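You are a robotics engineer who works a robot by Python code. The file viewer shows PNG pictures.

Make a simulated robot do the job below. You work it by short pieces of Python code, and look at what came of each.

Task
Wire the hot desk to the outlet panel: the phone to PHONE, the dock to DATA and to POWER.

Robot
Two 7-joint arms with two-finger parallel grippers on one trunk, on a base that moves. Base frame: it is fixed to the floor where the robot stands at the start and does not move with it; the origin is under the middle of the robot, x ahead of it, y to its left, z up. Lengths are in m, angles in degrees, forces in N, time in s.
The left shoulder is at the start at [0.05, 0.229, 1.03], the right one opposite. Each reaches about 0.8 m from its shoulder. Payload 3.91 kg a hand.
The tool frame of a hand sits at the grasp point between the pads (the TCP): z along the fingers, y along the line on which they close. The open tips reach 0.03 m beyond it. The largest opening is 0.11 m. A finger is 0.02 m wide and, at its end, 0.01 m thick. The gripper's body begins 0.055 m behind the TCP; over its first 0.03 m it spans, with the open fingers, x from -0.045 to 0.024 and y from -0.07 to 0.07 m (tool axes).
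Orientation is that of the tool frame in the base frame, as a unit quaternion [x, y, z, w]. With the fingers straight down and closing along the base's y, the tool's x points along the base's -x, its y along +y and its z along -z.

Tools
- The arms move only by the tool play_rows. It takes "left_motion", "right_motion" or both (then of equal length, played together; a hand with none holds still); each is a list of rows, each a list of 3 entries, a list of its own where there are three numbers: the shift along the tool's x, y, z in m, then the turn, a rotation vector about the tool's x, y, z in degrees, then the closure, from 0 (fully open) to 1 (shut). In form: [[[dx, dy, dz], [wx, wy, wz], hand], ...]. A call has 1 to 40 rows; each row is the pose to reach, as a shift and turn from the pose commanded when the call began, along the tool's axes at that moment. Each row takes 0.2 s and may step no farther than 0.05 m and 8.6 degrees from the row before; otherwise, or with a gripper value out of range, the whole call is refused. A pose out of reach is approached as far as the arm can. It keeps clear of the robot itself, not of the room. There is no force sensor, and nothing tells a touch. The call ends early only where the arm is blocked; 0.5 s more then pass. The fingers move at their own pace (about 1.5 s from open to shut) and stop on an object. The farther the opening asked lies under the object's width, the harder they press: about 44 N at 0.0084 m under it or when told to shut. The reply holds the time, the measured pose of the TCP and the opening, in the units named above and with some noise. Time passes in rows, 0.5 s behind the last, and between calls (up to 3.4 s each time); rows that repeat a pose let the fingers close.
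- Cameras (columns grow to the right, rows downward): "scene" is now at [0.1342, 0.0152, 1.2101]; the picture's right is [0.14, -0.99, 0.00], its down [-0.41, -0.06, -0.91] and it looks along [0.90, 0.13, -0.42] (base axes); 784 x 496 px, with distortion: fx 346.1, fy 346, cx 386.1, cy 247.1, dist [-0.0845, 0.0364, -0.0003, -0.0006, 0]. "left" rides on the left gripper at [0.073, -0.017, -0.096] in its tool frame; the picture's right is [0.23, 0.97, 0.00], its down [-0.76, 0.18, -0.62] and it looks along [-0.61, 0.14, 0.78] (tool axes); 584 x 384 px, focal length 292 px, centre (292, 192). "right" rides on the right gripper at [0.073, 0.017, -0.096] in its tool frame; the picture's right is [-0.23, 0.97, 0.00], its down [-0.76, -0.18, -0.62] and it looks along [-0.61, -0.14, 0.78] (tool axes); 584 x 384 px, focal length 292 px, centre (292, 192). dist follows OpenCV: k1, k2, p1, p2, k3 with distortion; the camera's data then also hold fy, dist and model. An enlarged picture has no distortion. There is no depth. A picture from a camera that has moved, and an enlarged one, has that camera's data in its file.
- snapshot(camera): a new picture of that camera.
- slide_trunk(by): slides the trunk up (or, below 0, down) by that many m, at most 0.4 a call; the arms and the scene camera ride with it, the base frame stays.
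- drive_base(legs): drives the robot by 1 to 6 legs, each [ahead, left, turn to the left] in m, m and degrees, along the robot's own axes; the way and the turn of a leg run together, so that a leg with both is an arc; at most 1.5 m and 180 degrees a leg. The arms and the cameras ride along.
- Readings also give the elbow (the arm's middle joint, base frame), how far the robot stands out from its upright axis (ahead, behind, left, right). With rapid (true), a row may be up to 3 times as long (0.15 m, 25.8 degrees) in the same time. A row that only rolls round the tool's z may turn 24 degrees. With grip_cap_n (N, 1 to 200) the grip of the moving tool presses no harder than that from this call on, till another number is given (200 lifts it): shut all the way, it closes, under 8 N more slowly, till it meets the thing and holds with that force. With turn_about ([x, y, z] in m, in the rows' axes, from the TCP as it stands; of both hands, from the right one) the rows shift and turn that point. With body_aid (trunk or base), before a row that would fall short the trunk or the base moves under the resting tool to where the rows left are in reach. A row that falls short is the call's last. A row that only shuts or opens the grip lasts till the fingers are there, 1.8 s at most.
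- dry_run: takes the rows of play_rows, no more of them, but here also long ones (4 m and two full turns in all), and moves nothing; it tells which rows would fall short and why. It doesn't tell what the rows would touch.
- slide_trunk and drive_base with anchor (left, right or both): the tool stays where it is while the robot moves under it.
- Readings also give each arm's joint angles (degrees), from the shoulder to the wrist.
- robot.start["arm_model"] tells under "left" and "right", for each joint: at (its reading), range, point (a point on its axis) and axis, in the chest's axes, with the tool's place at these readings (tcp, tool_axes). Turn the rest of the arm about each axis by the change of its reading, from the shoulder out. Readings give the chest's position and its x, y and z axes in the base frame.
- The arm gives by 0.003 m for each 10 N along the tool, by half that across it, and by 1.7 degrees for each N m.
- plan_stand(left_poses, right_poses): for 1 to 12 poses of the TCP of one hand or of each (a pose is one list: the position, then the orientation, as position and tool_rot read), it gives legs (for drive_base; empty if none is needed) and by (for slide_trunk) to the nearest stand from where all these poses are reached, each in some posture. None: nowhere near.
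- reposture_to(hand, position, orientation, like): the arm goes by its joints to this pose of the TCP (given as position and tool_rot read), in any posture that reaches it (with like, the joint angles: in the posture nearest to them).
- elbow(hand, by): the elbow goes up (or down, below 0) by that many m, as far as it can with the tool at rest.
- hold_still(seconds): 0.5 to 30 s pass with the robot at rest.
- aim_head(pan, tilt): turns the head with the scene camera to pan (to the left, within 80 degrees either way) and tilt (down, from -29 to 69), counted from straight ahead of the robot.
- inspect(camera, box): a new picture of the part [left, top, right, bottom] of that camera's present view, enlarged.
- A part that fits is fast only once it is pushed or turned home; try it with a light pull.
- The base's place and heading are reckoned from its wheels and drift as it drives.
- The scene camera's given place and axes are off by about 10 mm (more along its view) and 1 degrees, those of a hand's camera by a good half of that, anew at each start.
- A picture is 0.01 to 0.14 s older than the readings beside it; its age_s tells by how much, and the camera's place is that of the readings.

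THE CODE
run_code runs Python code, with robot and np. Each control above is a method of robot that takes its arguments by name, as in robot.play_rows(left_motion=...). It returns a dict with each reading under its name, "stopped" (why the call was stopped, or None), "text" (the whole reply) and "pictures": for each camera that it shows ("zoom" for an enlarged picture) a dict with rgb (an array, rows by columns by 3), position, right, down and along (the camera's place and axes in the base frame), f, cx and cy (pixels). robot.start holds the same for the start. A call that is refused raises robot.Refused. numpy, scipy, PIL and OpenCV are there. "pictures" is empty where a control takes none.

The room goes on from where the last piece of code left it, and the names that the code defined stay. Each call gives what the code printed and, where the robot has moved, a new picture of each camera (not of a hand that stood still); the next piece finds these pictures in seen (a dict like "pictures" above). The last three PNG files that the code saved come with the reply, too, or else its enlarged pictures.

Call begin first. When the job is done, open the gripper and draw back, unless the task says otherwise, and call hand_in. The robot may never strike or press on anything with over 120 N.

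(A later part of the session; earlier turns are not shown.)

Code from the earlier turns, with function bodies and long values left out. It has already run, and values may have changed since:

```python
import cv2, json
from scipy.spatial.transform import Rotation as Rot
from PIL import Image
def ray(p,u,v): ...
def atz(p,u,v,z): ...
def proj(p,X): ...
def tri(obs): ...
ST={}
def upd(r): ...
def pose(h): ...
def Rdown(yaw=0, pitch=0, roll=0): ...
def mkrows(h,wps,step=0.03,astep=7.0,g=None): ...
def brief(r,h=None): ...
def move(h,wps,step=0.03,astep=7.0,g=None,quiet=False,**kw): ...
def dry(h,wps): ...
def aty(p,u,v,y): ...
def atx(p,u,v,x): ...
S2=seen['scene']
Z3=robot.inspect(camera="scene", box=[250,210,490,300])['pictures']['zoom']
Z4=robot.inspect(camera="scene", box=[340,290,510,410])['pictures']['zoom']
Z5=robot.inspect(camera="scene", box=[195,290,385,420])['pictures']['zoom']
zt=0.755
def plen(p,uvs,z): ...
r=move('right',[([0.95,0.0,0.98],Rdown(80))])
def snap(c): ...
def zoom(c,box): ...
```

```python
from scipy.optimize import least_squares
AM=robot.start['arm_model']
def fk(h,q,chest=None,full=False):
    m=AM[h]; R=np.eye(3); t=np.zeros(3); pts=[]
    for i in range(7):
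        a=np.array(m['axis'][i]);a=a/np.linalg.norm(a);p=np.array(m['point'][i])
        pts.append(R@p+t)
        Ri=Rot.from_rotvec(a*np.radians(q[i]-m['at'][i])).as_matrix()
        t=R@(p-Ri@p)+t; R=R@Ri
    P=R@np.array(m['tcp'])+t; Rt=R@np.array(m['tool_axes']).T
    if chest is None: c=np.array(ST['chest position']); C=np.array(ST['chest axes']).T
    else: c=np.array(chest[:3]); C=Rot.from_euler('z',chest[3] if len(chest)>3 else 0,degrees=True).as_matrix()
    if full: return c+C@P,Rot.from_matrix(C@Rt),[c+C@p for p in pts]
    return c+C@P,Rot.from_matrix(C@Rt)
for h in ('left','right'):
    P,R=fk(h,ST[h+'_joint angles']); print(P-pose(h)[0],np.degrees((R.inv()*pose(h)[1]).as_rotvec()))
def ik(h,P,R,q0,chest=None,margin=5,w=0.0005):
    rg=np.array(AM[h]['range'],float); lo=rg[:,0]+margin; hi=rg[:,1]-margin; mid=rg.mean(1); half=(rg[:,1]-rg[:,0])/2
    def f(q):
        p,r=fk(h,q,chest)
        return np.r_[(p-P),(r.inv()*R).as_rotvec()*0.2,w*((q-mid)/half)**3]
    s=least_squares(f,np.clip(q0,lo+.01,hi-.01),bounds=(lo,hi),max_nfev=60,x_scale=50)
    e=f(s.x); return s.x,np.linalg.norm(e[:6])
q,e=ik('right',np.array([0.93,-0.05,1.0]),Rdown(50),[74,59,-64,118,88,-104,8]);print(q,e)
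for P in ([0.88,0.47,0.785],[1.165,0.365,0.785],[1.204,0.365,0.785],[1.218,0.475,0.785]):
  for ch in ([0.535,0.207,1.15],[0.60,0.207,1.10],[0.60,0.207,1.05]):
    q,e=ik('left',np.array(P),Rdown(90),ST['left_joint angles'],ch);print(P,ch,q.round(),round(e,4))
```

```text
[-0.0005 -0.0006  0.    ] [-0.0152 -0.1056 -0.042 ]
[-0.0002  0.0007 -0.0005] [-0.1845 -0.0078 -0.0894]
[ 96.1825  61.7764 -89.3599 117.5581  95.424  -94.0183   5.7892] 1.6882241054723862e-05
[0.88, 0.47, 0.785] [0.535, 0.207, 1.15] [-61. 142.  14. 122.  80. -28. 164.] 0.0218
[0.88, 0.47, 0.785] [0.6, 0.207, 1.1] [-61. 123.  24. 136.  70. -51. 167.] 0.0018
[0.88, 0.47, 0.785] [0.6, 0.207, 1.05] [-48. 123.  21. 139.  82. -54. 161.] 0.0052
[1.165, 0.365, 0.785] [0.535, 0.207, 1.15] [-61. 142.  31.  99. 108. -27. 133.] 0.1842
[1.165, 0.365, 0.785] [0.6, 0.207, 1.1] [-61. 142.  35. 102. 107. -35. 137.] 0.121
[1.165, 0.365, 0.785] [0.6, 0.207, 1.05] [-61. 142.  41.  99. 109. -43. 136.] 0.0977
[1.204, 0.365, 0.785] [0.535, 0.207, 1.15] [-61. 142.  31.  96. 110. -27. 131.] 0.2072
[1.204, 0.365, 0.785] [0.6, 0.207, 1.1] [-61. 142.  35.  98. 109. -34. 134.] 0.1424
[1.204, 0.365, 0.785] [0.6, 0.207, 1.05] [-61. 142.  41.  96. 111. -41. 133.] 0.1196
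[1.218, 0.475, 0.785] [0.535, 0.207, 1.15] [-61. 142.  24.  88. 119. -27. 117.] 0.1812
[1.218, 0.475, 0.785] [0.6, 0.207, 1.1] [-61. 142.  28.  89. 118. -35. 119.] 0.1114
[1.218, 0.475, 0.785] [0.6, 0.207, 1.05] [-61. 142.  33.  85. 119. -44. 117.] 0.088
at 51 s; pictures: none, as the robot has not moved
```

```python
rng=np.random.default_rng(0)
def iks(h,P,R,chest=None,n=14,tol=0.001,show=True):
    rg=np.array(AM[h]['range'],float); out=[]
    for i in range(n):
        q,e=ik(h,np.array(P,float),R,rng.uniform(rg[:,0],rg[:,1]),chest,w=0.002)
        if e<tol and not any(np.abs(q-o).max()<15 for o in out): out.append(q)
    if show:
        print(h,P,chest)
        for q in out: print('   ',q.round(),'elbow',fk(h,q,chest,True)[2][3].round(2))
    return out
import time;t0=time.time()
iks('left',[0.88,0.47,0.785],Rdown(90),[0.535,0.207,1.15])
iks('left',[0.95,0.5,0.81],Rdown(-7),[0.535,0.207,1.15])
iks('left',[1.204,0.365,0.785],Rdown(90),[0.6,0.207,1.08])
iks('left',[1.218,0.475,0.785],Rdown(90),[0.6,0.207,1.08])
print(time.time()-t0)
```

```text
left [0.88, 0.47, 0.785] [0.535, 0.207, 1.15]
    [  57.   64.  -88.  119. -116.   74.  -31.] elbow [0.72 0.7  1.07]
    [  30.   59.  -54.  119. -123.   86.  -39.] elbow [0.68 0.69 1.  ]
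left [0.95, 0.5, 0.81] [0.535, 0.207, 1.15]
    [ 51.  59. -69. 106.  68. -83.  37.] elbow [0.72 0.69 1.05]
left [1.204, 0.365, 0.785] [0.6, 0.207, 1.08]
    [ 78.  18. -86.  51.  81. -83. 123.] elbow [0.94 0.51 1.02]
    [ 82.  18. -96.  51. -91.  79. -56.] elbow [0.95 0.51 1.03]
    [ 56. -18.  23.  51. 151. 102. -95.] elbow [0.91 0.35 0.93]
left [1.218, 0.475, 0.785] [0.6, 0.207, 1.08]
    [ 77.  26. -83.  45.  81. -82. 109.] elbow [0.93 0.55 1.02]
    [  86.  -17.  109.   45.   78.   74. -117.] elbow [0.95 0.36 1.05]
    [ 81.  26. -94.  45. -90.  79. -71.] elbow [0.93 0.55 1.03]
    [ 83. -18.  98.  45. -93. -78.  63.] elbow [0.95 0.36 1.04]
    [ 63.  18. -39.  45.  43. -96. 102.] elbow [0.92 0.52 0.96]
    [  74.  -18.   75.   45.  108.   86. -116.] elbow [0.94 0.36 1.  ]
6.733137369155884
at 51 s; pictures: none, as the robot has not moved
```

```python
def repost(h,P,R,like):
    q,e=ik(h,np.array(P,float),R,np.array(like,float)); print('ik',q.round(),e)
    r=upd(robot.reposture_to(hand=h,position=list(map(float,P)),orientation=R.as_quat().tolist(),like=q.tolist())); brief(r,h); return r
try: r=repost('right',[0.93,-0.10,1.02],Rdown(50),[96,62,-89,117,95,-94,6])
except robot.Refused as e: print(e)
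try: r=repost('left',[0.92,0.50,1.02],Rdown(0),[95,70,-85,115,85,-95,40])
except robot.Refused as e: print(e)
```

```text
ik [105.  68. -96. 115.  98. -95.  -3.] 6.562955750762061e-07
right [0.9294, -0.0988, 1.0199] [-0.421, 0.907, -0.001, -0.001] w 0.11 q [102.0, 68.4, -91.9, 115.3, 97.9, -96.6, -2.7] el [0.7101, -0.302, 1.1736]
t 55.7 stopped None base [0.5352, 0.2088, -0.4] chest [0.534, 0.207, 1.1458]
ik [106.  68. -97. 118.  99. -95.  50.] 6.595874041451205e-07
left [0.9189, 0.5, 1.0205] [-0.001, 1.0, 0.001, 0.001] w 0.11 q [-67.6, 112.1, 79.8, 117.7, 102.1, -95.4, 50.0] el [0.7092, 0.7132, 1.1772]
t 61.8 stopped None base [0.5352, 0.2088, -0.4] chest [0.5341, 0.2077, 1.1284]
at 62 s; pictures: scene, right, left
```

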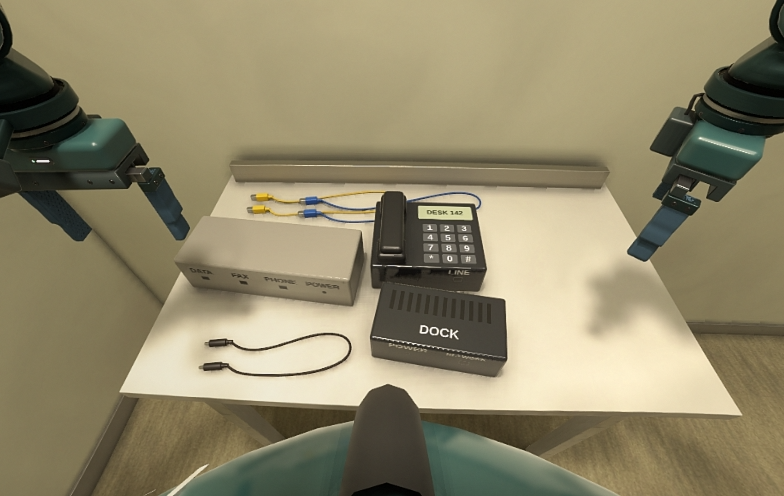

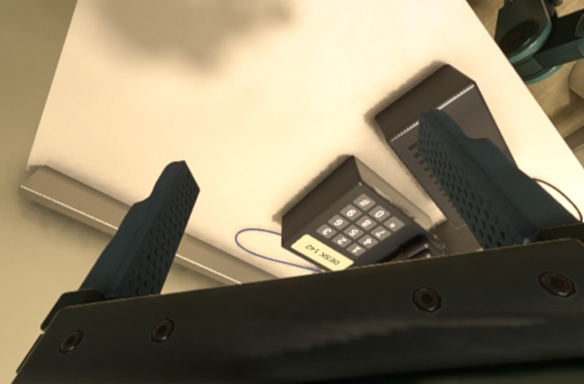

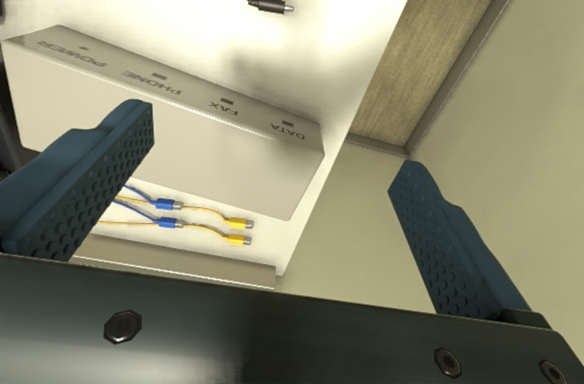

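```python
print(r['text'])
q=np.array([70,55,-75,100,85,-90,45.]); P,R=fk('left',q); print(P,R.as_quat(),fk('left',q,None,True)[2][3])
q0=np.array(ST['left_joint angles'])
for t in np.linspace(0,1,7):
    a,b,c=fk('left',q0+(q-q0)*t,None,True); print(a,c[3])
```

```text
time_s: 61.8
left_position: [0.9189, 0.5, 1.0205]
left_tool_rot: [-0.001, 1.0, 0.001, 0.001]
left_grip_width: 0.11
left_joint angles: [-67.6, 112.1, 79.8, 117.7, 102.1, -95.4, 50.0]
left_elbow: [0.7092, 0.7132, 1.1772]
right_position: [0.9295, -0.1, 1.0191]
right_tool_rot: [-0.421, 0.907, -0.002, -0.001]
right_grip_width: 0.11
right_joint angles: [112.9, 67.5, -101.6, 114.5, 101.8, -95.3, -3.5]
right_elbow: [0.7111, -0.3016, 1.1778]
trunk travel left (down, up): [-0.369, 0.134]
robot x, y, heading: [0.5352, 0.2088, -0.4]
stands out: [0.457, 0.295, 0.574, 0.573]
chest position: [0.5341, 0.2077, 1.1284]
chest axes: [[1.0, -0.0034, 0.0], [0.0034, 1.0, 0.0], [0.0, 0.0, 1.0]]
head pan, tilt: [0.0, 49.9]
[0.9862 0.4696 0.8764] [-0.0116  0.9984 -0.0425 -0.0367] [0.7694 0.6788 1.067 ]
[0.9199 0.5008 1.0195] [0.7119 0.7159 1.1765]
[0.9124 0.5878 1.0146] [0.6529 0.7353 1.1794]
[0.896  0.6388 0.9836] [0.612  0.7455 1.1461]
[0.8954 0.638  0.9341] [0.6066 0.7446 1.0949]
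[0.9184 0.5908 0.891 ] [0.6406 0.7322 1.0511]
[0.9524 0.5228 0.8719] [0.7023 0.7095 1.0378]
[0.9862 0.4696 0.8764] [0.7694 0.6788 1.067 ]
at 62 s; pictures: none, as the robot has not moved
```

```python
q=np.array([80,80,-72,112,88,-90,50.]); P,R=fk('left',q); print(P,R.as_quat(),fk('left',q,None,True)[2][3])
for t in np.linspace(0,1,7):
    a,b,c=fk('left',q0+(q-q0)*t,None,True); print(a,c[3])
try:
    r=upd(robot.reposture_to(hand='left',position=P.tolist(),orientation=R.as_quat().tolist(),like=q.tolist())); brief(r)
except robot.Refused as e: print(e)
```

```text
[0.9496 0.5932 0.9774] [-0.1579  0.9844 -0.0242  0.0736] [0.6584 0.7383 1.1219]
[0.9199 0.5008 1.0195] [0.7119 0.7159 1.1765]
[0.9166 0.5671 1.0317] [0.666  0.7284 1.1972]
[0.9046 0.6182 1.0301] [0.6249 0.7383 1.1901]
[0.8974 0.6429 1.0133] [0.6021 0.7446 1.1644]
[0.9045 0.6399 0.9913] [0.6037 0.7465 1.1349]
[0.9247 0.6179 0.977 ] [0.6263 0.7442 1.1172]
[0.9496 0.5932 0.9774] [0.6584 0.7383 1.1219]
left [0.9493, 0.5935, 0.9776] [-0.157, 0.985, -0.024, 0.072] w 0.11 q [69.5, 79.4, -61.5, 111.9, 86.3, -91.0, 49.7] el [0.662, 0.7383, 1.1179]
right [0.93, -0.0993, 1.0202] [-0.421, 0.907, -0.001, -0.001] w 0.11 q [110.9, 67.8, -100.2, 114.8, 100.8, -95.2, -3.3] el [0.7104, -0.3025, 1.1784]
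t 66.9 stopped None base [0.5352, 0.2088, -0.4] chest [0.5342, 0.2066, 1.1351]
at 67 s; pictures: scene, left
```

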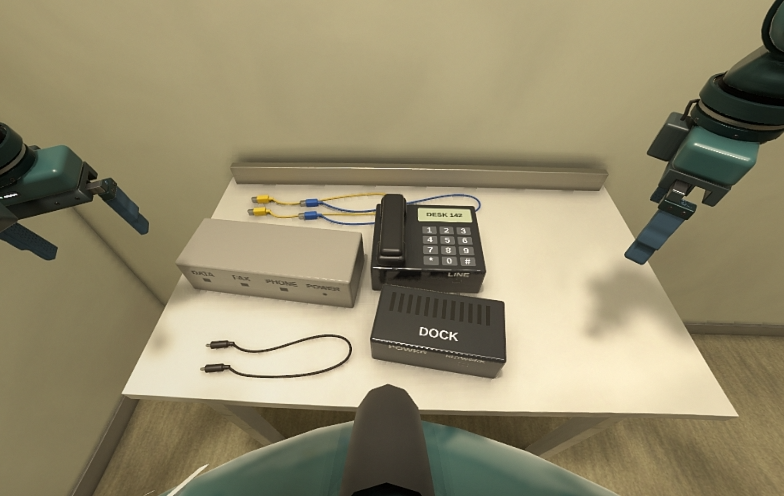

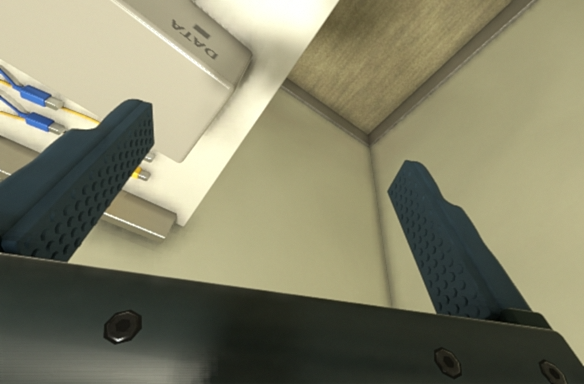

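```python
r=move('left',[([0.92,0.47,0.96],Rdown(-7,10)),([0.91,0.42,0.86],Rdown(-7,20))])
def save(img,name,rot=False,scale=1):
    im=Image.fromarray(img['rgb'] if isinstance(img,dict) else img)
    if rot: im=im.rotate(180)
    if scale!=1: im=im.resize((int(im.width*scale),int(im.height*scale)),Image.LANCZOS)
    im.save(name)
def zat(c,X,half=50,asp=1.52):
    # zoom on world point X
    p=snap(c); u,v=proj(p,X); H,W=p['rgb'].shape[:2]
    hw=half; hh=half/asp
    u=min(max(u,hw),W-hw); v=min(max(v,hh),H-hh)
    return zoom(c,[u-hw,v-hh,u+hw,v+hh])
z=zat('left',[0.97,0.432,0.79],50); print({k:(v if k!='rgb' else v.shape) for k,v in z.items()})
```

```text
left [0.9115, 0.418, 0.8601] [0.06, 0.983, -0.011, 0.173] w 0.11 q [56.4, 62.2, -74.8, 133.1, 50.9, -80.4, 63.8] el [0.7209, 0.6998, 1.0463]
t 69.1 stopped None base [0.5352, 0.2088, -0.4] chest [0.5348, 0.2075, 1.1342]
{'position': array([0.8082, 0.4146, 0.9258]), 'right': array([-0.0941,  0.9925, -0.0785]), 'down': array([0.5206, 0.1163, 0.8459]), 'along': array([ 0.8486,  0.0387, -0.5276]), 'f': 1696.0, 'cx': 187.3, 'cy': 424.7, 'age_s': 0.043, 'rgb': (384, 584, 3)}
at 69 s; pictures: scene, left, 053_zoom.png
```

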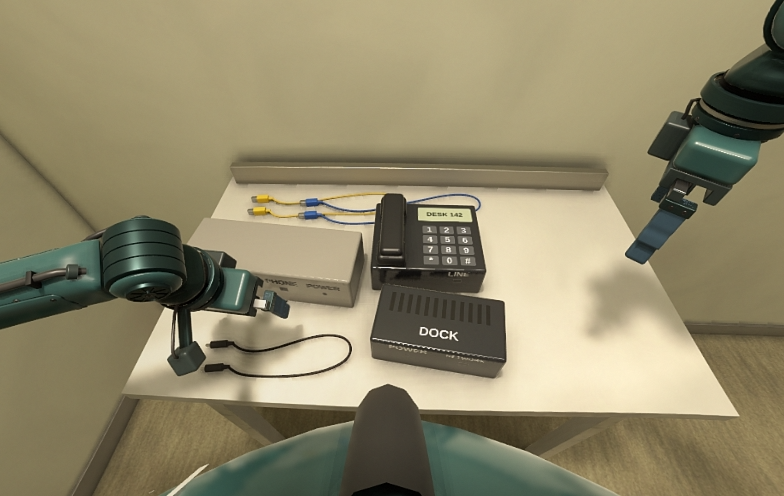

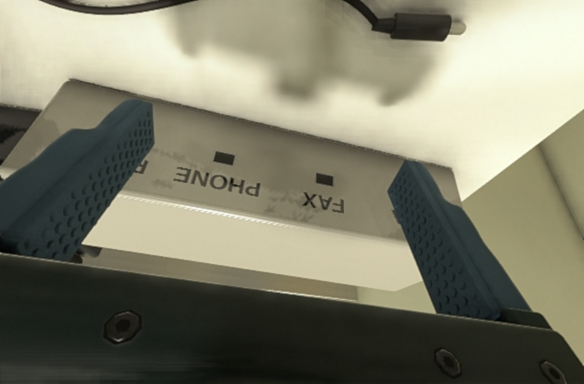

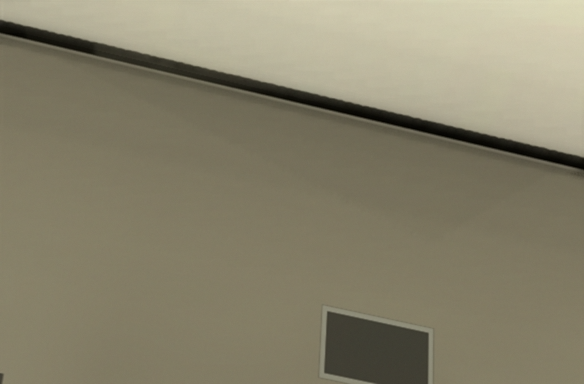

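```python
for i in range(5):
    r=robot.inspect(camera='left',box=[275,146,375,212]); z=r['pictures']['zoom']
    g=cv2.cvtColor(z['rgb'],cv2.COLOR_RGB2GRAY)[100:260,200:400]; m=(g<85); ys,xs=np.nonzero(m)
    print(r.get('time_s'),r.get('left_position'),r.get('left_tool_rot'),z['position'],z['along'],xs.mean().round(2),ys.mean().round(2))
print(r.keys()); print(r['text'])
for i in range(4):
    r=robot.hold_still(seconds=0.5); z=zoom('left',[275,146,375,212])
    g=cv2.cvtColor(z['rgb'],cv2.COLOR_RGB2GRAY)[100:260,200:400]; m=(g<85); ys,xs=np.nonzero(m)
    print(r['time_s'],r['left_position'],r['left_tool_rot'],r['chest position'],z['position'],z['along'],xs.mean().round(2),ys.mean().round(2))
```

```text
None None None [0.8082 0.4146 0.9258] [ 0.8486  0.0387 -0.5276] 89.17 95.38
None None None [0.8082 0.4146 0.9258] [ 0.8486  0.0387 -0.5276] 89.25 95.5
None None None [0.8082 0.4146 0.9258] [ 0.8486  0.0387 -0.5276] 89.17 95.38
None None None [0.8082 0.4146 0.9258] [ 0.8486  0.0387 -0.5276] 89.23 95.42
None None None [0.8082 0.4146 0.9258] [ 0.8486  0.0387 -0.5276] 89.13 95.47
dict_keys(['stopped', 'text', '5.82 times; it has an f, cx and cy of its own', 'pictures'])
5.82 times; it has an f, cx and cy of its own
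69.6 [0.9113, 0.4185, 0.8606] [0.062, 0.983, -0.011, 0.173] [0.5348, 0.2075, 1.1342] [0.808  0.4151 0.9263] [ 0.848   0.0381 -0.5286] 85.67 93.88
70.1 [0.9121, 0.4197, 0.8608] [0.061, 0.983, -0.011, 0.173] [0.5348, 0.2075, 1.1342] [0.8087 0.4154 0.9257] [ 0.8471  0.0402 -0.5299] 84.25 92.74
70.6 [0.9121, 0.4197, 0.8608] [0.061, 0.983, -0.011, 0.173] [0.5348, 0.2075, 1.1342] [0.8087 0.4154 0.9257] [ 0.8471  0.0404 -0.53  ] 83.69 92.75
71.2 [0.9121, 0.4197, 0.8607] [0.061, 0.983, -0.011, 0.173] [0.5348, 0.2075, 1.1342] [0.8087 0.4154 0.9257] [ 0.847   0.0403 -0.53  ] 83.9 93.13
at 71 s; pictures: scene, 063_zoom.png, 065_zoom.png, 067_zoom.png
```

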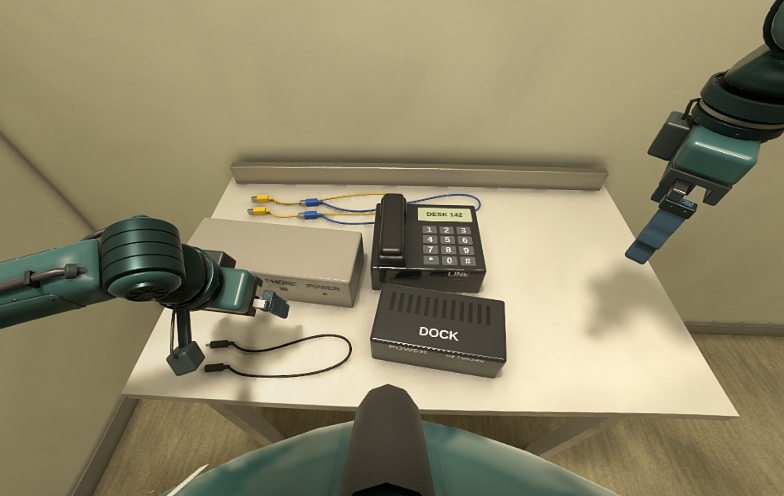

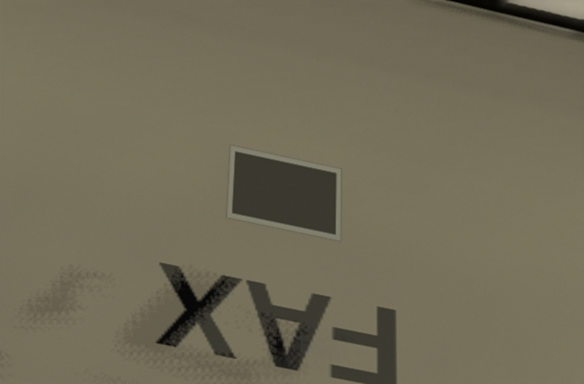

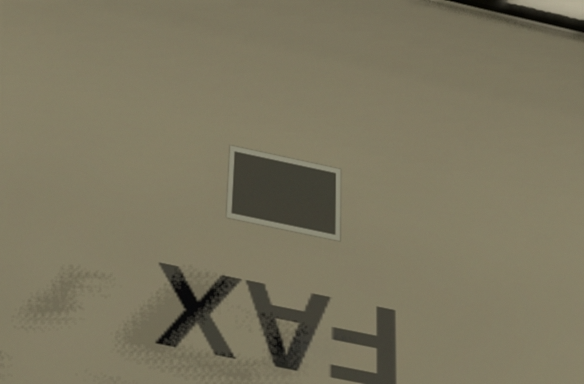

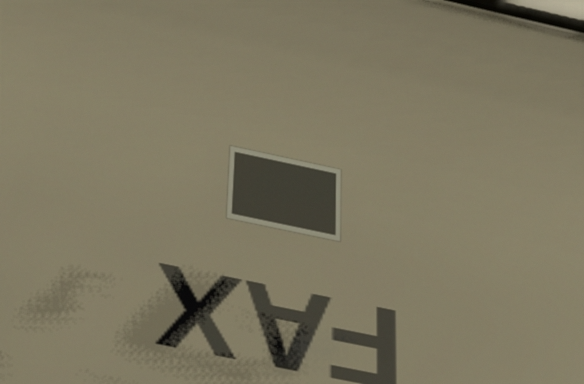

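```python
def blob(z,uv,win=90,minA=150,dark=True,frac=0.5):
    g=cv2.GaussianBlur(cv2.cvtColor(z['rgb'],cv2.COLOR_RGB2GRAY).astype(np.float32),(0,0),1.0)
    H,W=g.shape; u,v=int(round(uv[0])),int(round(uv[1]))
    x0,x1,y0,y1=max(0,u-win),min(W,u+win),max(0,v-win),min(H,v+win)
    s=g[y0:y1,x0:x1]
    bg=np.median(s); fg=np.percentile(s,1.5)
    m=(s<fg+(bg-fg)*frac).astype(np.uint8)
    n,lab,stats,cen=cv2.connectedComponentsWithStats(m)
    best=None
    for i in range(1,n):
        x,y,w,h,A=stats[i]
        if A<minA or x==0 or y==0 or x+w>=s.shape[1] or y+h>=s.shape[0]: continue
        c=cv2.findContours((lab==i).astype(np.uint8),cv2.RETR_EXTERNAL,cv2.CHAIN_APPROX_NONE)[0][0]
        sol=A/max(1,cv2.contourArea(cv2.convexHull(c)))
        if sol<0.93: continue
        d=np.hypot(cen[i][0]+x0-uv[0],cen[i][1]+y0-uv[1])
        if best is None or d<best[0]: best=(d,cen[i]+[x0,y0],A,c[:,0,:]+[x0,y0])
    return best
L1=snap('left')
print(atz(L1,324,179,0.785),atz(L1,224,158,0.785))
r=move('left',[([0.92,0.42,0.89],Rdown(-7,5))])
L2=snap('left')
```

```text
[1.0074 0.4506 0.785 ] [0.9948 0.3683 0.785 ]
left [0.9199, 0.4221, 0.891] [0.062, 0.997, -0.003, 0.045] w 0.11 q [63.8, 56.9, -70.8, 123.9, 72.3, -92.4, 56.8] el [0.757, 0.6843, 1.0569]
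t 72.2 stopped None base [0.5352, 0.2088, -0.4] chest [0.5347, 0.2076, 1.1342]
at 72 s; pictures: scene, left
```

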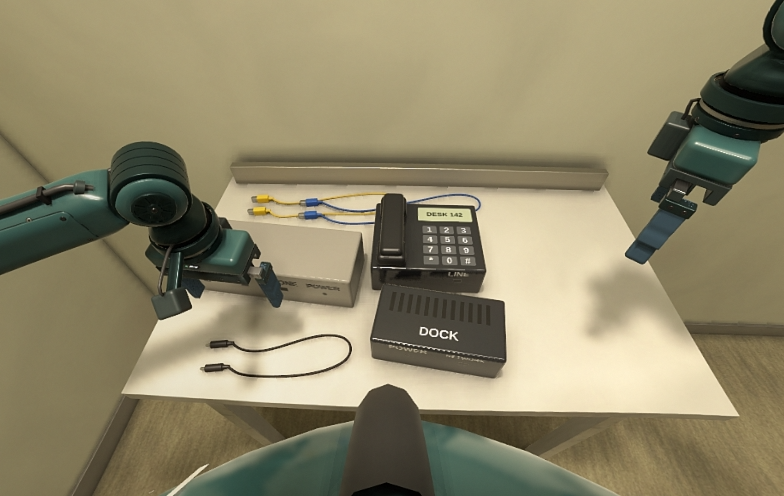

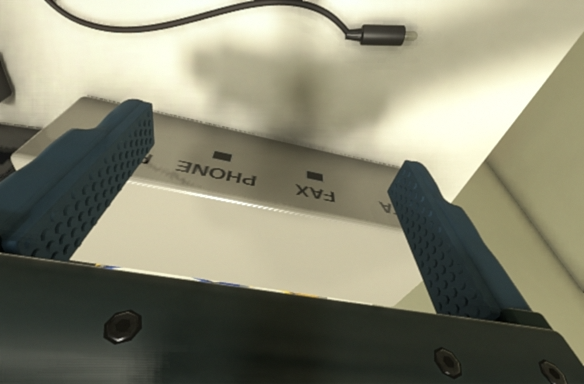

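```python
F,_=tri([(L1,324.3,179.2),(L2,315,175.7)]); Ph,_=tri([(L1,224,158),(L2,222.3,156.3)]); print(F,Ph,np.linalg.norm(F-Ph))
PT={'FAX':F,'PHONE':Ph,'DATA':F+(F-Ph),'POWER':Ph+(Ph-F)}
OBS=[]
def finger_mask(c,u,v):
    # rough: is pixel hidden by open fingers / body
    polysL=[[(0,180),(70,125),(135,92),(162,100),(162,155),(75,270),(0,260)],[(380,190),(405,150),(430,160),(480,215),(550,320),(440,320)],[(0,245),(584,325),(584,384),(0,384)]]
    polysR=[[(584,205),(490,133),(435,102),(410,110),(410,160),(480,255),(584,245)],[(208,190),(182,152),(160,162),(120,215),(65,300),(160,305)],[(0,305),(584,230),(584,384),(0,384)]]
    for pl in (polysL if c=='left' else polysR):
        if cv2.pointPolygonTest(np.array(pl,np.float32),(float(u),float(v)),True)>-6: return True
    return False
def collect(c,names,vid):
    p=snap(c); got=[]
    for n in names:
        u,v=proj(p,PT[n])
        if not(15<u<570 and 15<v<370) or finger_mask(c,u,v): continue
        z=zat(c,PT[n],60); uv=proj(z,PT[n]); b=blob(z,uv,110)
        if b is None or b[0]>55: continue
        OBS.append(dict(c=c,vid=vid,n=n,z={k:v for k,v in z.items() if k!='rgb'},uv=b[1],A=b[2],cont=b[3])); got.append((n,round(b[0]),int(b[2])))
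    print(vid,got)
views=[([0.92,0.42,0.89],Rdown(-7,5)),([0.93,0.47,0.87],Rdown(-7,15)),([0.93,0.50,0.88],Rdown(-40,10)),([0.95,0.42,0.88],Rdown(-55,5)),([0.93,0.34,0.88],Rdown(-7,5,20)),([0.93,0.40,0.88],Rdown(30,10)),([0.95,0.42,0.88],Rdown(55,0)),([0.95,0.45,0.87],Rdown(0,-10)),([0.92,0.47,0.88],Rdown(0,15,-20)),([0.92,0.40,0.94],Rdown(0,0,0))]
for i,w in enumerate(views):
    r=move('left',[w],quiet=True); upd(robot.hold_still(seconds=0.5))
    print(pose('left')[0]-w[0],ST['left_joint angles'])
    collect('left',['DATA','FAX','PHONE','POWER'],'L%d'%i)
```

```text
[0.9875 0.4467 0.7992] [0.9779 0.3718 0.7977] 0.07550601806526909
[ 0.     -0.0002 -0.0013] [63.5, 56.5, -71.0, 123.9, 71.8, -92.3, 57.6]
L0 [('FAX', 8, 2900), ('PHONE', 4, 3420)]
[ 0.0008  0.0014 -0.001 ] [57.8, 68.2, -70.7, 126.3, 63.0, -78.8, 50.8]
L1 [('DATA', 27, 3870), ('FAX', 25, 4607)]
[-0.0009 -0.0034  0.0015] [60.0, 72.5, -69.1, 121.0, 77.1, -77.6, 7.5]
L2 [('DATA', 39, 4057), ('FAX', 35, 3087), ('PHONE', 39, 2388)]
[-0.0014  0.0021 -0.0006] [64.3, 54.8, -72.1, 115.0, 75.2, -88.1, 2.4]
L3 [('DATA', 34, 6905), ('FAX', 30, 4042), ('PHONE', 28, 2527), ('POWER', 33, 484)]
[0.0017 0.0009 0.0002] [76.8, 30.3, -89.9, 114.0, 67.1, -106.8, 75.2]
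L4 [('FAX', 14, 2071), ('PHONE', 27, 3059), ('POWER', 36, 1183)]
[-0.0002  0.0009 -0.0008] [74.0, 50.4, -84.8, 122.6, 68.0, -91.9, 101.8]
L5 [('DATA', 27, 1227), ('FAX', 21, 2306), ('PHONE', 19, 4061)]
[ 0.0002 -0.0024  0.0002] [71.4, 52.4, -79.0, 113.1, 78.2, -90.4, 114.5]
L6 [('DATA', 32, 756), ('FAX', 30, 1423), ('PHONE', 32, 3026)]
[-0.0007  0.      0.0011] [71.5, 52.8, -80.4, 104.5, 85.6, -94.1, 51.2]
L7 [('DATA', 19, 852), ('FAX', 27, 2678)]
[-0.0012  0.     -0.0016] [59.7, 79.4, -75.0, 125.7, 79.6, -56.3, 48.2]
L8 [('DATA', 21, 3722), ('FAX', 17, 3864), ('PHONE', 20, 4031), ('POWER', 32, 1137)]
[ 0.0037 -0.0008 -0.0003] [78.0, 51.6, -76.7, 120.0, 85.3, -97.2, 67.8]
L9 [('FAX', 7, 1444), ('PHONE', 13, 1655)]
at 91 s; pictures: scene, left, 157_zoom.png, 162_zoom.png, 164_zoom.png
```

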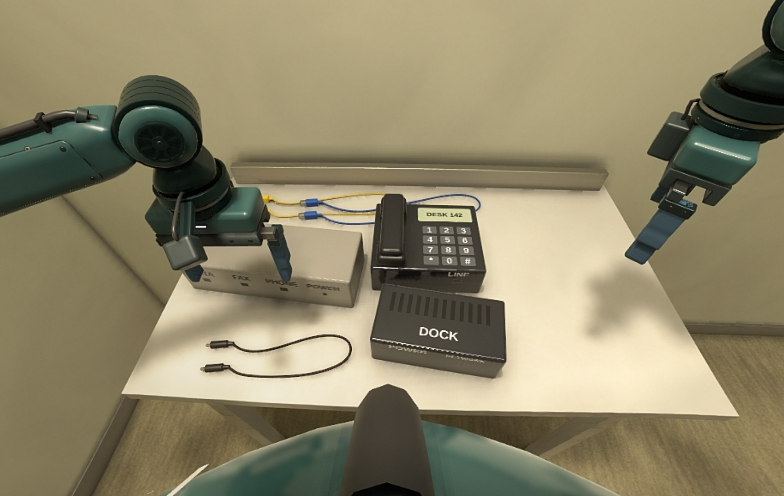

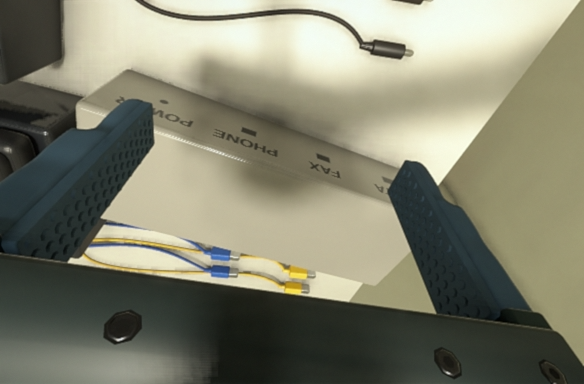

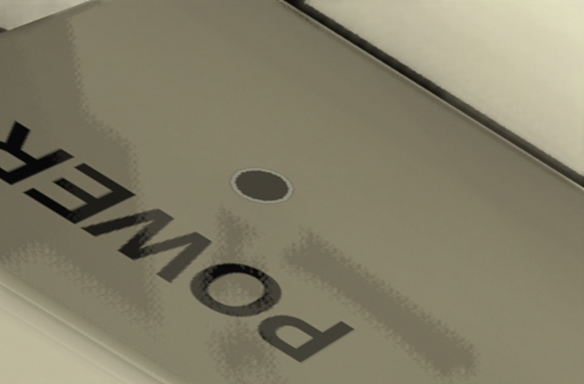

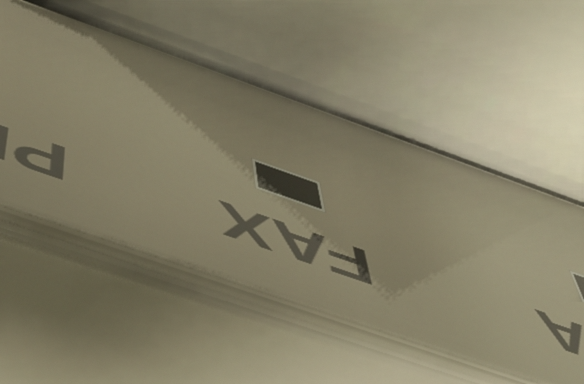

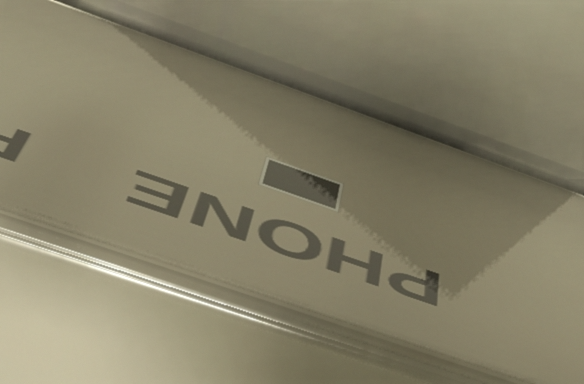

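```python
CAL={'left':np.zeros(6),'right':np.zeros(6),'scene':np.zeros(6)}
def camR(p): return np.array([p['right'],p['down'],p['along']]).T
def corr(p,x):
    R=camR(p); U,_,Vt=np.linalg.svd(R); R=U@Vt
    q=dict(p); q['position']=np.array(p['position'])+R@x[:3]
    R2=R@Rot.from_rotvec(x[3:6]).as_matrix(); q['right'],q['down'],q['along']=R2.T
    return q
def ba(obs,cams,verbose=True):
    names=sorted({o['n'] for o in obs}); vids=sorted({o['vid'] for o in obs})
    x0=np.r_[np.concatenate([CAL[c] for c in cams]),np.concatenate([PT[n] for n in names]),np.zeros(6*len(vids))]
    a=6*len(cams); b=a+3*len(names)
    def f(x):
        res=[]
        for o in obs:
            ci=cams.index(o['c']); vi=vids.index(o['vid']); ni=names.index(o['n'])
            p=corr(o['z'],x[6*ci:6*ci+6]+x[b+6*vi:b+6*vi+6])
            res+=list((proj(p,x[a+3*ni:a+3*ni+3])-o['uv'])/1.2)
        res=np.array(res); res=np.sign(res)*np.sqrt(2*4*(np.sqrt(1+res**2/4)-1))
        pr=(x[b:].reshape(-1,6)/np.array([.0006]*3+[.002]*3)).ravel()
        pc=(x[:a].reshape(-1,6)/np.array([.005]*3+[.012]*3)).ravel()
        return np.r_[res,pr,pc]
    s=least_squares(f,x0,x_scale=1e-3); x=s.x
    cov=np.linalg.inv(s.jac.T@s.jac); sd=np.sqrt(np.diag(cov))
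    for i,c in enumerate(cams):
        CAL[c]=x[6*i:6*i+6]; print(c,x[6*i:6*i+3]*1000,np.degrees(x[6*i+3:6*i+6]),'sd',sd[6*i:6*i+3]*1000,np.degrees(sd[6*i+3:6*i+6]))
    for i,n in enumerate(names): PT[n]=x[a+3*i:a+3*i+3]; print(n,PT[n],sd[a+3*i:a+3*i+3]*1000)
    rr=s.fun[:2*len(obs)].reshape(-1,2)
    print('rms',np.sqrt((rr**2).mean()),'bad',[(o['vid'],o['n'],r.round(1)) for o,r in zip(obs,rr) if np.abs(r).max()>2.5])
    print('view corr rms',np.sqrt((x[b:].reshape(-1,6)**2).mean(0))*1000)
ba(OBS,['left'])
```

```text
left [ 3.842  -0.8844 10.786 ] [-0.2854  0.387  -0.6342] sd [1.0488 1.1358 1.8781] [0.1482 0.2939 0.3136]
DATA [0.9952 0.5196 0.802 ] [0.8224 0.8296 1.3282]
FAX [0.9859 0.4495 0.8019] [0.5359 0.5569 1.2749]
PHONE [0.9761 0.3798 0.802 ] [0.56   0.6097 1.3   ]
POWER [0.9665 0.3097 0.802 ] [0.8974 0.9309 1.4551]
rms 0.6544182368846789 bad [('L7', 'DATA', array([-3. ,  0.8])), ('L7', 'FAX', array([ 2.8, -0.8]))]
view corr rms [0.314  0.2348 0.422  0.617  0.9236 0.8016]
at 91 s; pictures: none, as the robot has not moved
```

```python
def C(p,c): return corr(p,CAL[c])
NOM={}
for h in ('left','right'):
    p=snap(h); P,R=pose(h)
    NOM[h]=(R.inv().apply(p['position']-P),R.inv().as_matrix()@camR(p)); print(NOM[h])
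def toolcam(p,h,cal=True):
    q=dict(p); q['position']=NOM[h][0]; q['right'],q['down'],q['along']=NOM[h][1].T
    return C(q,h) if cal else q
p=snap('left'); im=cv2.resize(p['rgb'],None,fx=2,fy=2,interpolation=cv2.INTER_CUBIC)
for cal,col in((True,(255,0,0)),(False,(0,255,0))):
    q=toolcam(p,'left',cal)
    for y in(-.055,.055):
        for x in(-.01,.01):
            for zz in(.03,0):
                u,v=proj(q,[x,y,zz]); cv2.circle(im,(int(u*2),int(v*2)),2,col,-1)
save(im,'a.png')
z=zoom('left',[100,80,200,180]); save(z,'b.png'); z=zoom('left',[360,140,460,240]); save(z,'c.png')
```

```text
(array([ 0.0748, -0.0167, -0.0967]), array([[ 0.2278, -0.7609, -0.6076],
       [ 0.9737,  0.1787,  0.1412],
       [ 0.0011, -0.6237,  0.7816]]))
(array([ 0.0737,  0.0159, -0.0963]), array([[-0.2235, -0.7619, -0.6079],
       [ 0.9747, -0.174 , -0.1401],
       [ 0.0009, -0.6238,  0.7815]]))
at 91 s; pictures: a.png, b.png, c.png
```

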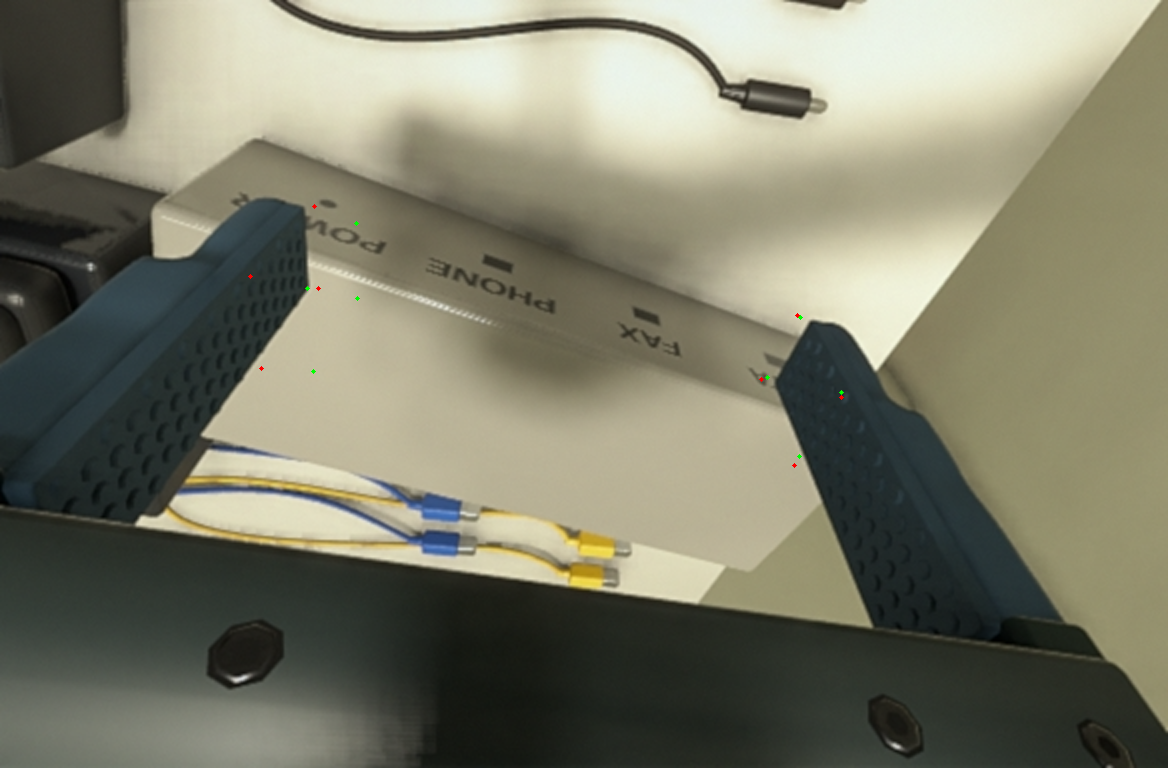

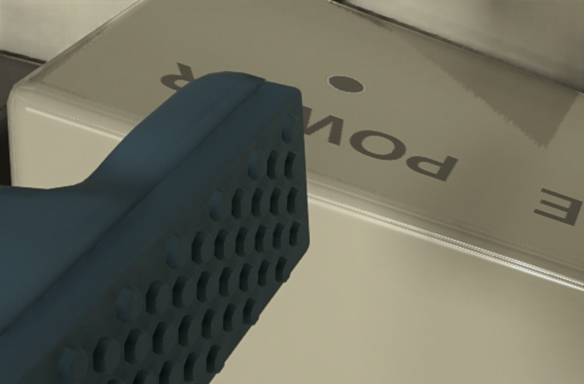

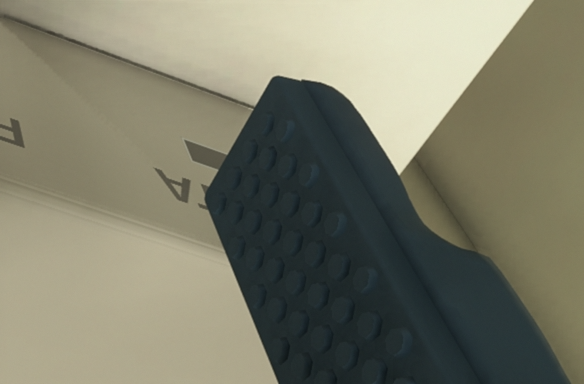

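```python
r=move('left',[([0.92,0.62,1.0],Rdown(0))],quiet=True)
viewsR=[([0.93,0.36,0.88],Rdown(-7,5)),([0.93,0.36,0.88],Rdown(-7,20)),([0.94,0.32,0.88],Rdown(35,10)),([0.95,0.36,0.88],Rdown(60,0)),([0.93,0.34,0.89],Rdown(-7,5,20)),([0.93,0.40,0.88],Rdown(-35,10)),([0.95,0.38,0.88],Rdown(-55,5,0)),([0.95,0.37,0.87],Rdown(0,-8)),([0.93,0.36,0.89],Rdown(0,15,-12)),([0.92,0.33,0.94],Rdown(0,0,0))]
for w in viewsR: 
    q,e=ik('right',np.array(w[0]),w[1],ST['right_joint angles']); print(q.round(),round(e,4))
dry('right',[([0.93,0.2,0.98],Rdown(0))]+viewsR)
```

```text
[ 85. -13. -97.  74.  82. -83.  95.] 0.0
[ 83. -14. -98.  82.  65. -88. 105.] 0.0
[ 84.  -1. -96.  88.  76. -78.  56.] 0.0
[ 83. -14. -95.  66.  85. -85.  20.] 0.0
[ 82.   3. -94.  94.  73. -67. 100.] 0.0
[ 78. -18. -90.  69.  69. -91. 122.] 0.021
[ 79. -18. -90.  62.  76. -90. 135.] 0.0076
[ 81. -18. -93.  54.  91. -87.  72.] 0.0
[  78.  -18.  -90.   73.   62. -101.   88.] 0.0046
[ 95.  -7. -96.  82.  96. -84.  88.] 0.0
every row is in reach
at 93 s; pictures: scene, left
```

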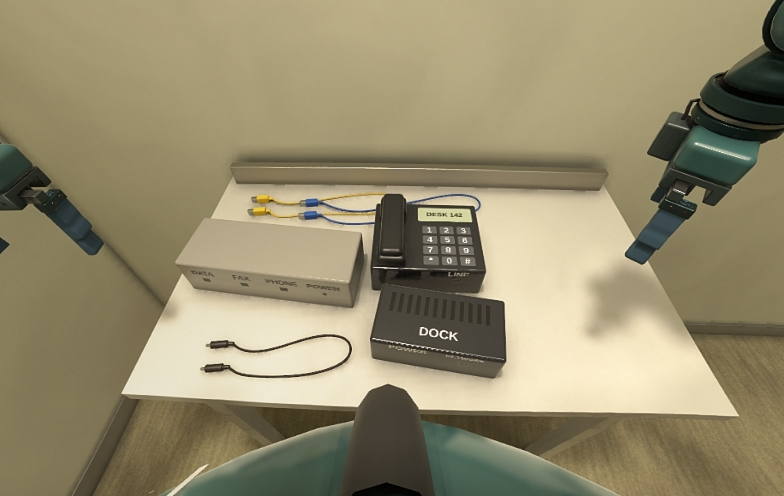

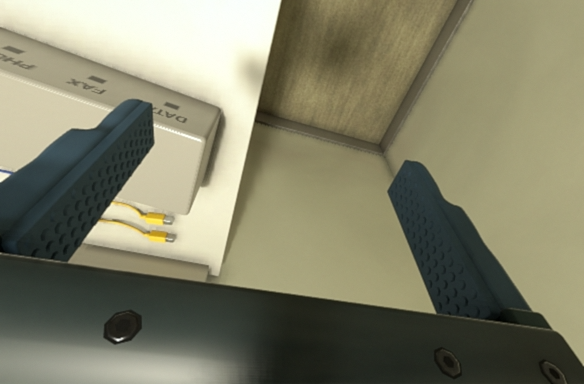

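```python
viewsR=[([0.93,0.34,0.885],Rdown(-7,5)),([0.93,0.35,0.88],Rdown(-7,20)),([0.94,0.32,0.885],Rdown(35,10)),([0.95,0.35,0.89],Rdown(60,0)),([0.93,0.36,0.895],Rdown(-7,5,20)),([0.92,0.35,0.89],Rdown(-35,10,8)),([0.94,0.34,0.89],Rdown(-55,0,8)),([0.95,0.35,0.885],Rdown(0,-8)),([0.93,0.33,0.895],Rdown(0,12,-10)),([0.92,0.33,0.94],Rdown(0,0,0))]
r=move('right',[([0.93,0.2,0.98],Rdown(0)),([0.93,0.34,0.93],Rdown(0))],quiet=True)
for i,w in enumerate(viewsR):
    r=move('right',[w],quiet=True); upd(robot.hold_still(seconds=0.5))
    print(pose('right')[0]-w[0],ST['right_joint angles'])
    collect('right',['DATA','FAX','PHONE','POWER'],'R%d'%i)
```

```text
[ 0.0007 -0.001   0.0016] [96.0, -10.9, -108.2, 79.4, 94.5, -72.6, 95.9]
R0 [('FAX', 27, 3725), ('PHONE', 27, 3326), ('POWER', 27, 729)]
[0.0004 0.0026 0.    ] [99.6, -16.9, -113.2, 83.5, 82.3, -71.2, 110.6]
R1 [('FAX', 29, 5376), ('PHONE', 29, 4677), ('POWER', 28, 1141)]
[0.0001 0.0007 0.0003] [97.1, -4.4, -109.3, 87.6, 89.6, -65.2, 57.6]
R2 [('FAX', 11, 1394), ('PHONE', 17, 2164), ('POWER', 26, 905)]
[ 0.     -0.0012 -0.0004] [93.7, -13.0, -106.1, 69.2, 99.9, -75.3, 19.7]
R3 [('FAX', 14, 816), ('PHONE', 38, 195), ('POWER', 31, 644)]
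[-0.0002  0.0006 -0.0002] [97.7, -3.6, -108.7, 90.1, 88.6, -52.5, 103.5]
R4 [('DATA', 18, 2055), ('FAX', 18, 2318), ('PHONE', 18, 2605)]
[0.0023 0.0014 0.    ] [101.3, -14.1, -112.0, 84.5, 90.4, -67.5, 134.3]
R5 [('FAX', 34, 5796), ('PHONE', 29, 3777), ('POWER', 15, 180)]
[-0.0005 -0.0013 -0.001 ] [98.6, -8.4, -110.1, 82.9, 94.7, -65.3, 145.0]
R6 [('PHONE', 27, 2976), ('POWER', 19, 499)]
[0.0001 0.0002 0.0013] [90.3, -13.7, -103.1, 61.9, 104.7, -80.6, 73.3]
R7 [('DATA', 13, 2423), ('POWER', 31, 450)]
[-0.0011  0.0005  0.0003] [101.7, -16.8, -112.3, 79.1, 94.6, -78.3, 92.8]
R8 [('FAX', 30, 4412), ('PHONE', 32, 3811)]
[ 0.0005 -0.0024  0.0004] [100.8, -7.3, -102.6, 82.1, 102.8, -77.9, 86.8]
R9 [('DATA', 6, 1765), ('PHONE', 11, 1609)]
at 116 s; pictures: scene, right, 258_zoom.png, 260_zoom.png, 262_zoom.png
```

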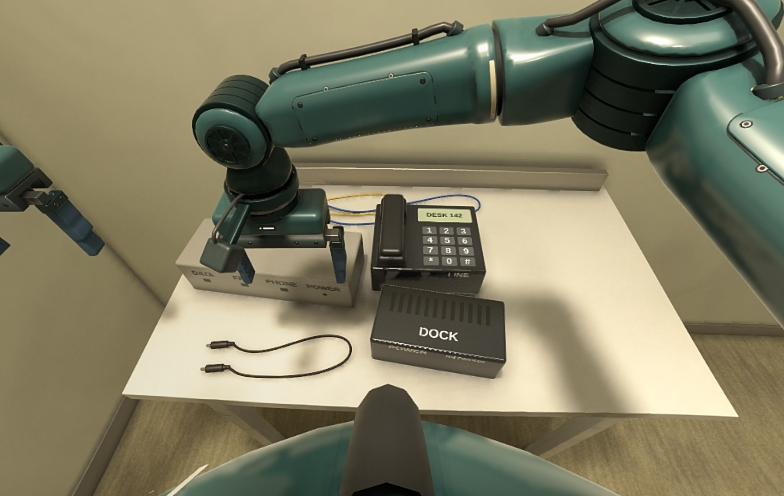

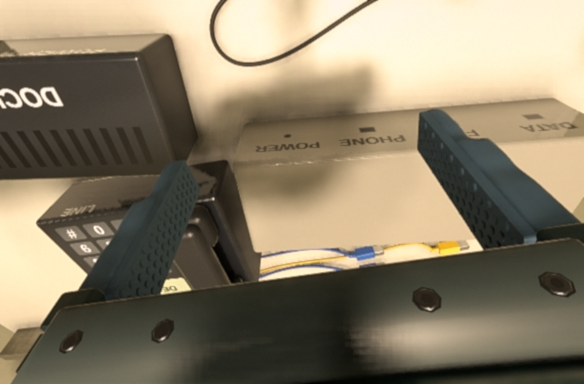

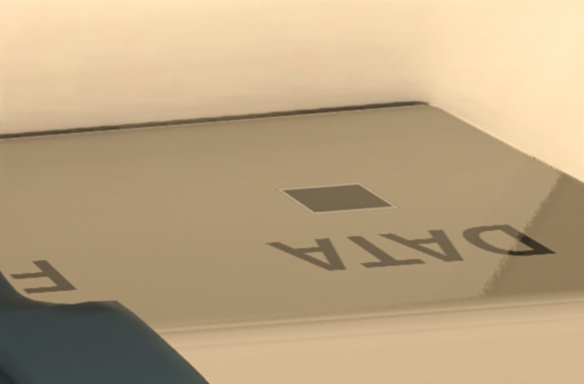

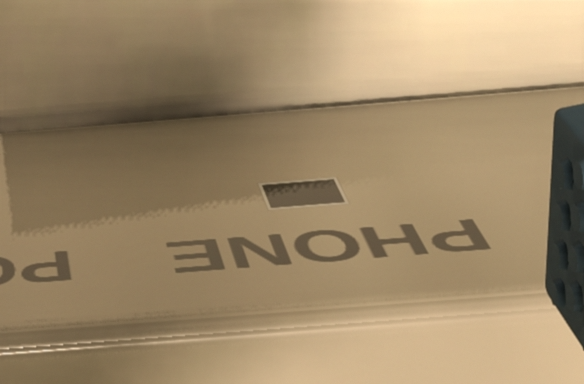

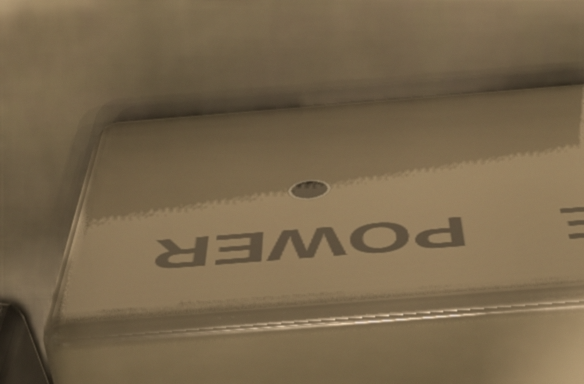

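```python
bad={('L7','DATA'),('R3','PHONE'),('R5','POWER')}
O2=[o for o in OBS if (o['vid'],o['n']) not in bad]
ba([o for o in O2 if o['c']=='right'],['right'])
ba(O2,['left','right'])
ims=[]
for h in('left','right'):
    p=snap(h); im=p['rgb'].copy(); q=toolcam(p,h)
    for y in(-.055,.055):
        for x in(-.01,.01):
            for zz in(.03,0):
                u,v=proj(q,[x,y,zz]); cv2.circle(im,(int(round(u)),int(round(v))),1,(255,0,0),-1)
    ims.append(im)
save(np.vstack(ims),'a.png',scale=1.6)
```

```text
right [-4.4268 -1.5537  1.5487] [-0.18    0.2787  0.0398] sd [1.3058 1.1919 1.9176] [0.2246 0.3531 0.4025]
DATA [0.9954 0.5176 0.802 ] [2.0056 2.8186 2.8139]
FAX [0.9869 0.4495 0.8   ] [1.1239 1.3794 1.8455]
PHONE [0.9767 0.3799 0.7999] [0.7265 0.6398 1.7829]
POWER [0.9663 0.3102 0.8   ] [0.6331 0.7286 1.7756]
rms 0.19141278645313614 bad []
view corr rms [0.2897 0.4706 0.1712 1.0259 0.8082 0.3648]
left [ 4.3234 -1.7976 12.3542] [-0.2356  0.2649 -0.6148] sd [0.8404 0.8292 1.0865] [0.1464 0.2171 0.2346]
right [-4.6442 -1.0406  1.3246] [-0.1131  0.4122 -0.314 ] sd [0.9204 1.0029 1.1565] [0.2083 0.2275 0.2291]
DATA [0.9955 0.5192 0.8002] [0.6974 0.6902 0.9671]
FAX [0.9859 0.4495 0.8004] [0.446  0.4641 0.8927]
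PHONE [0.9761 0.3799 0.8005] [0.3569 0.3624 0.8807]
POWER [0.9663 0.3102 0.8007] [0.4672 0.4854 0.9532]
rms 0.2238049348442399 bad []
view corr rms [0.2956 0.402  0.2167 0.8933 0.7981 0.4503]
at 116 s; pictures: a.png
```

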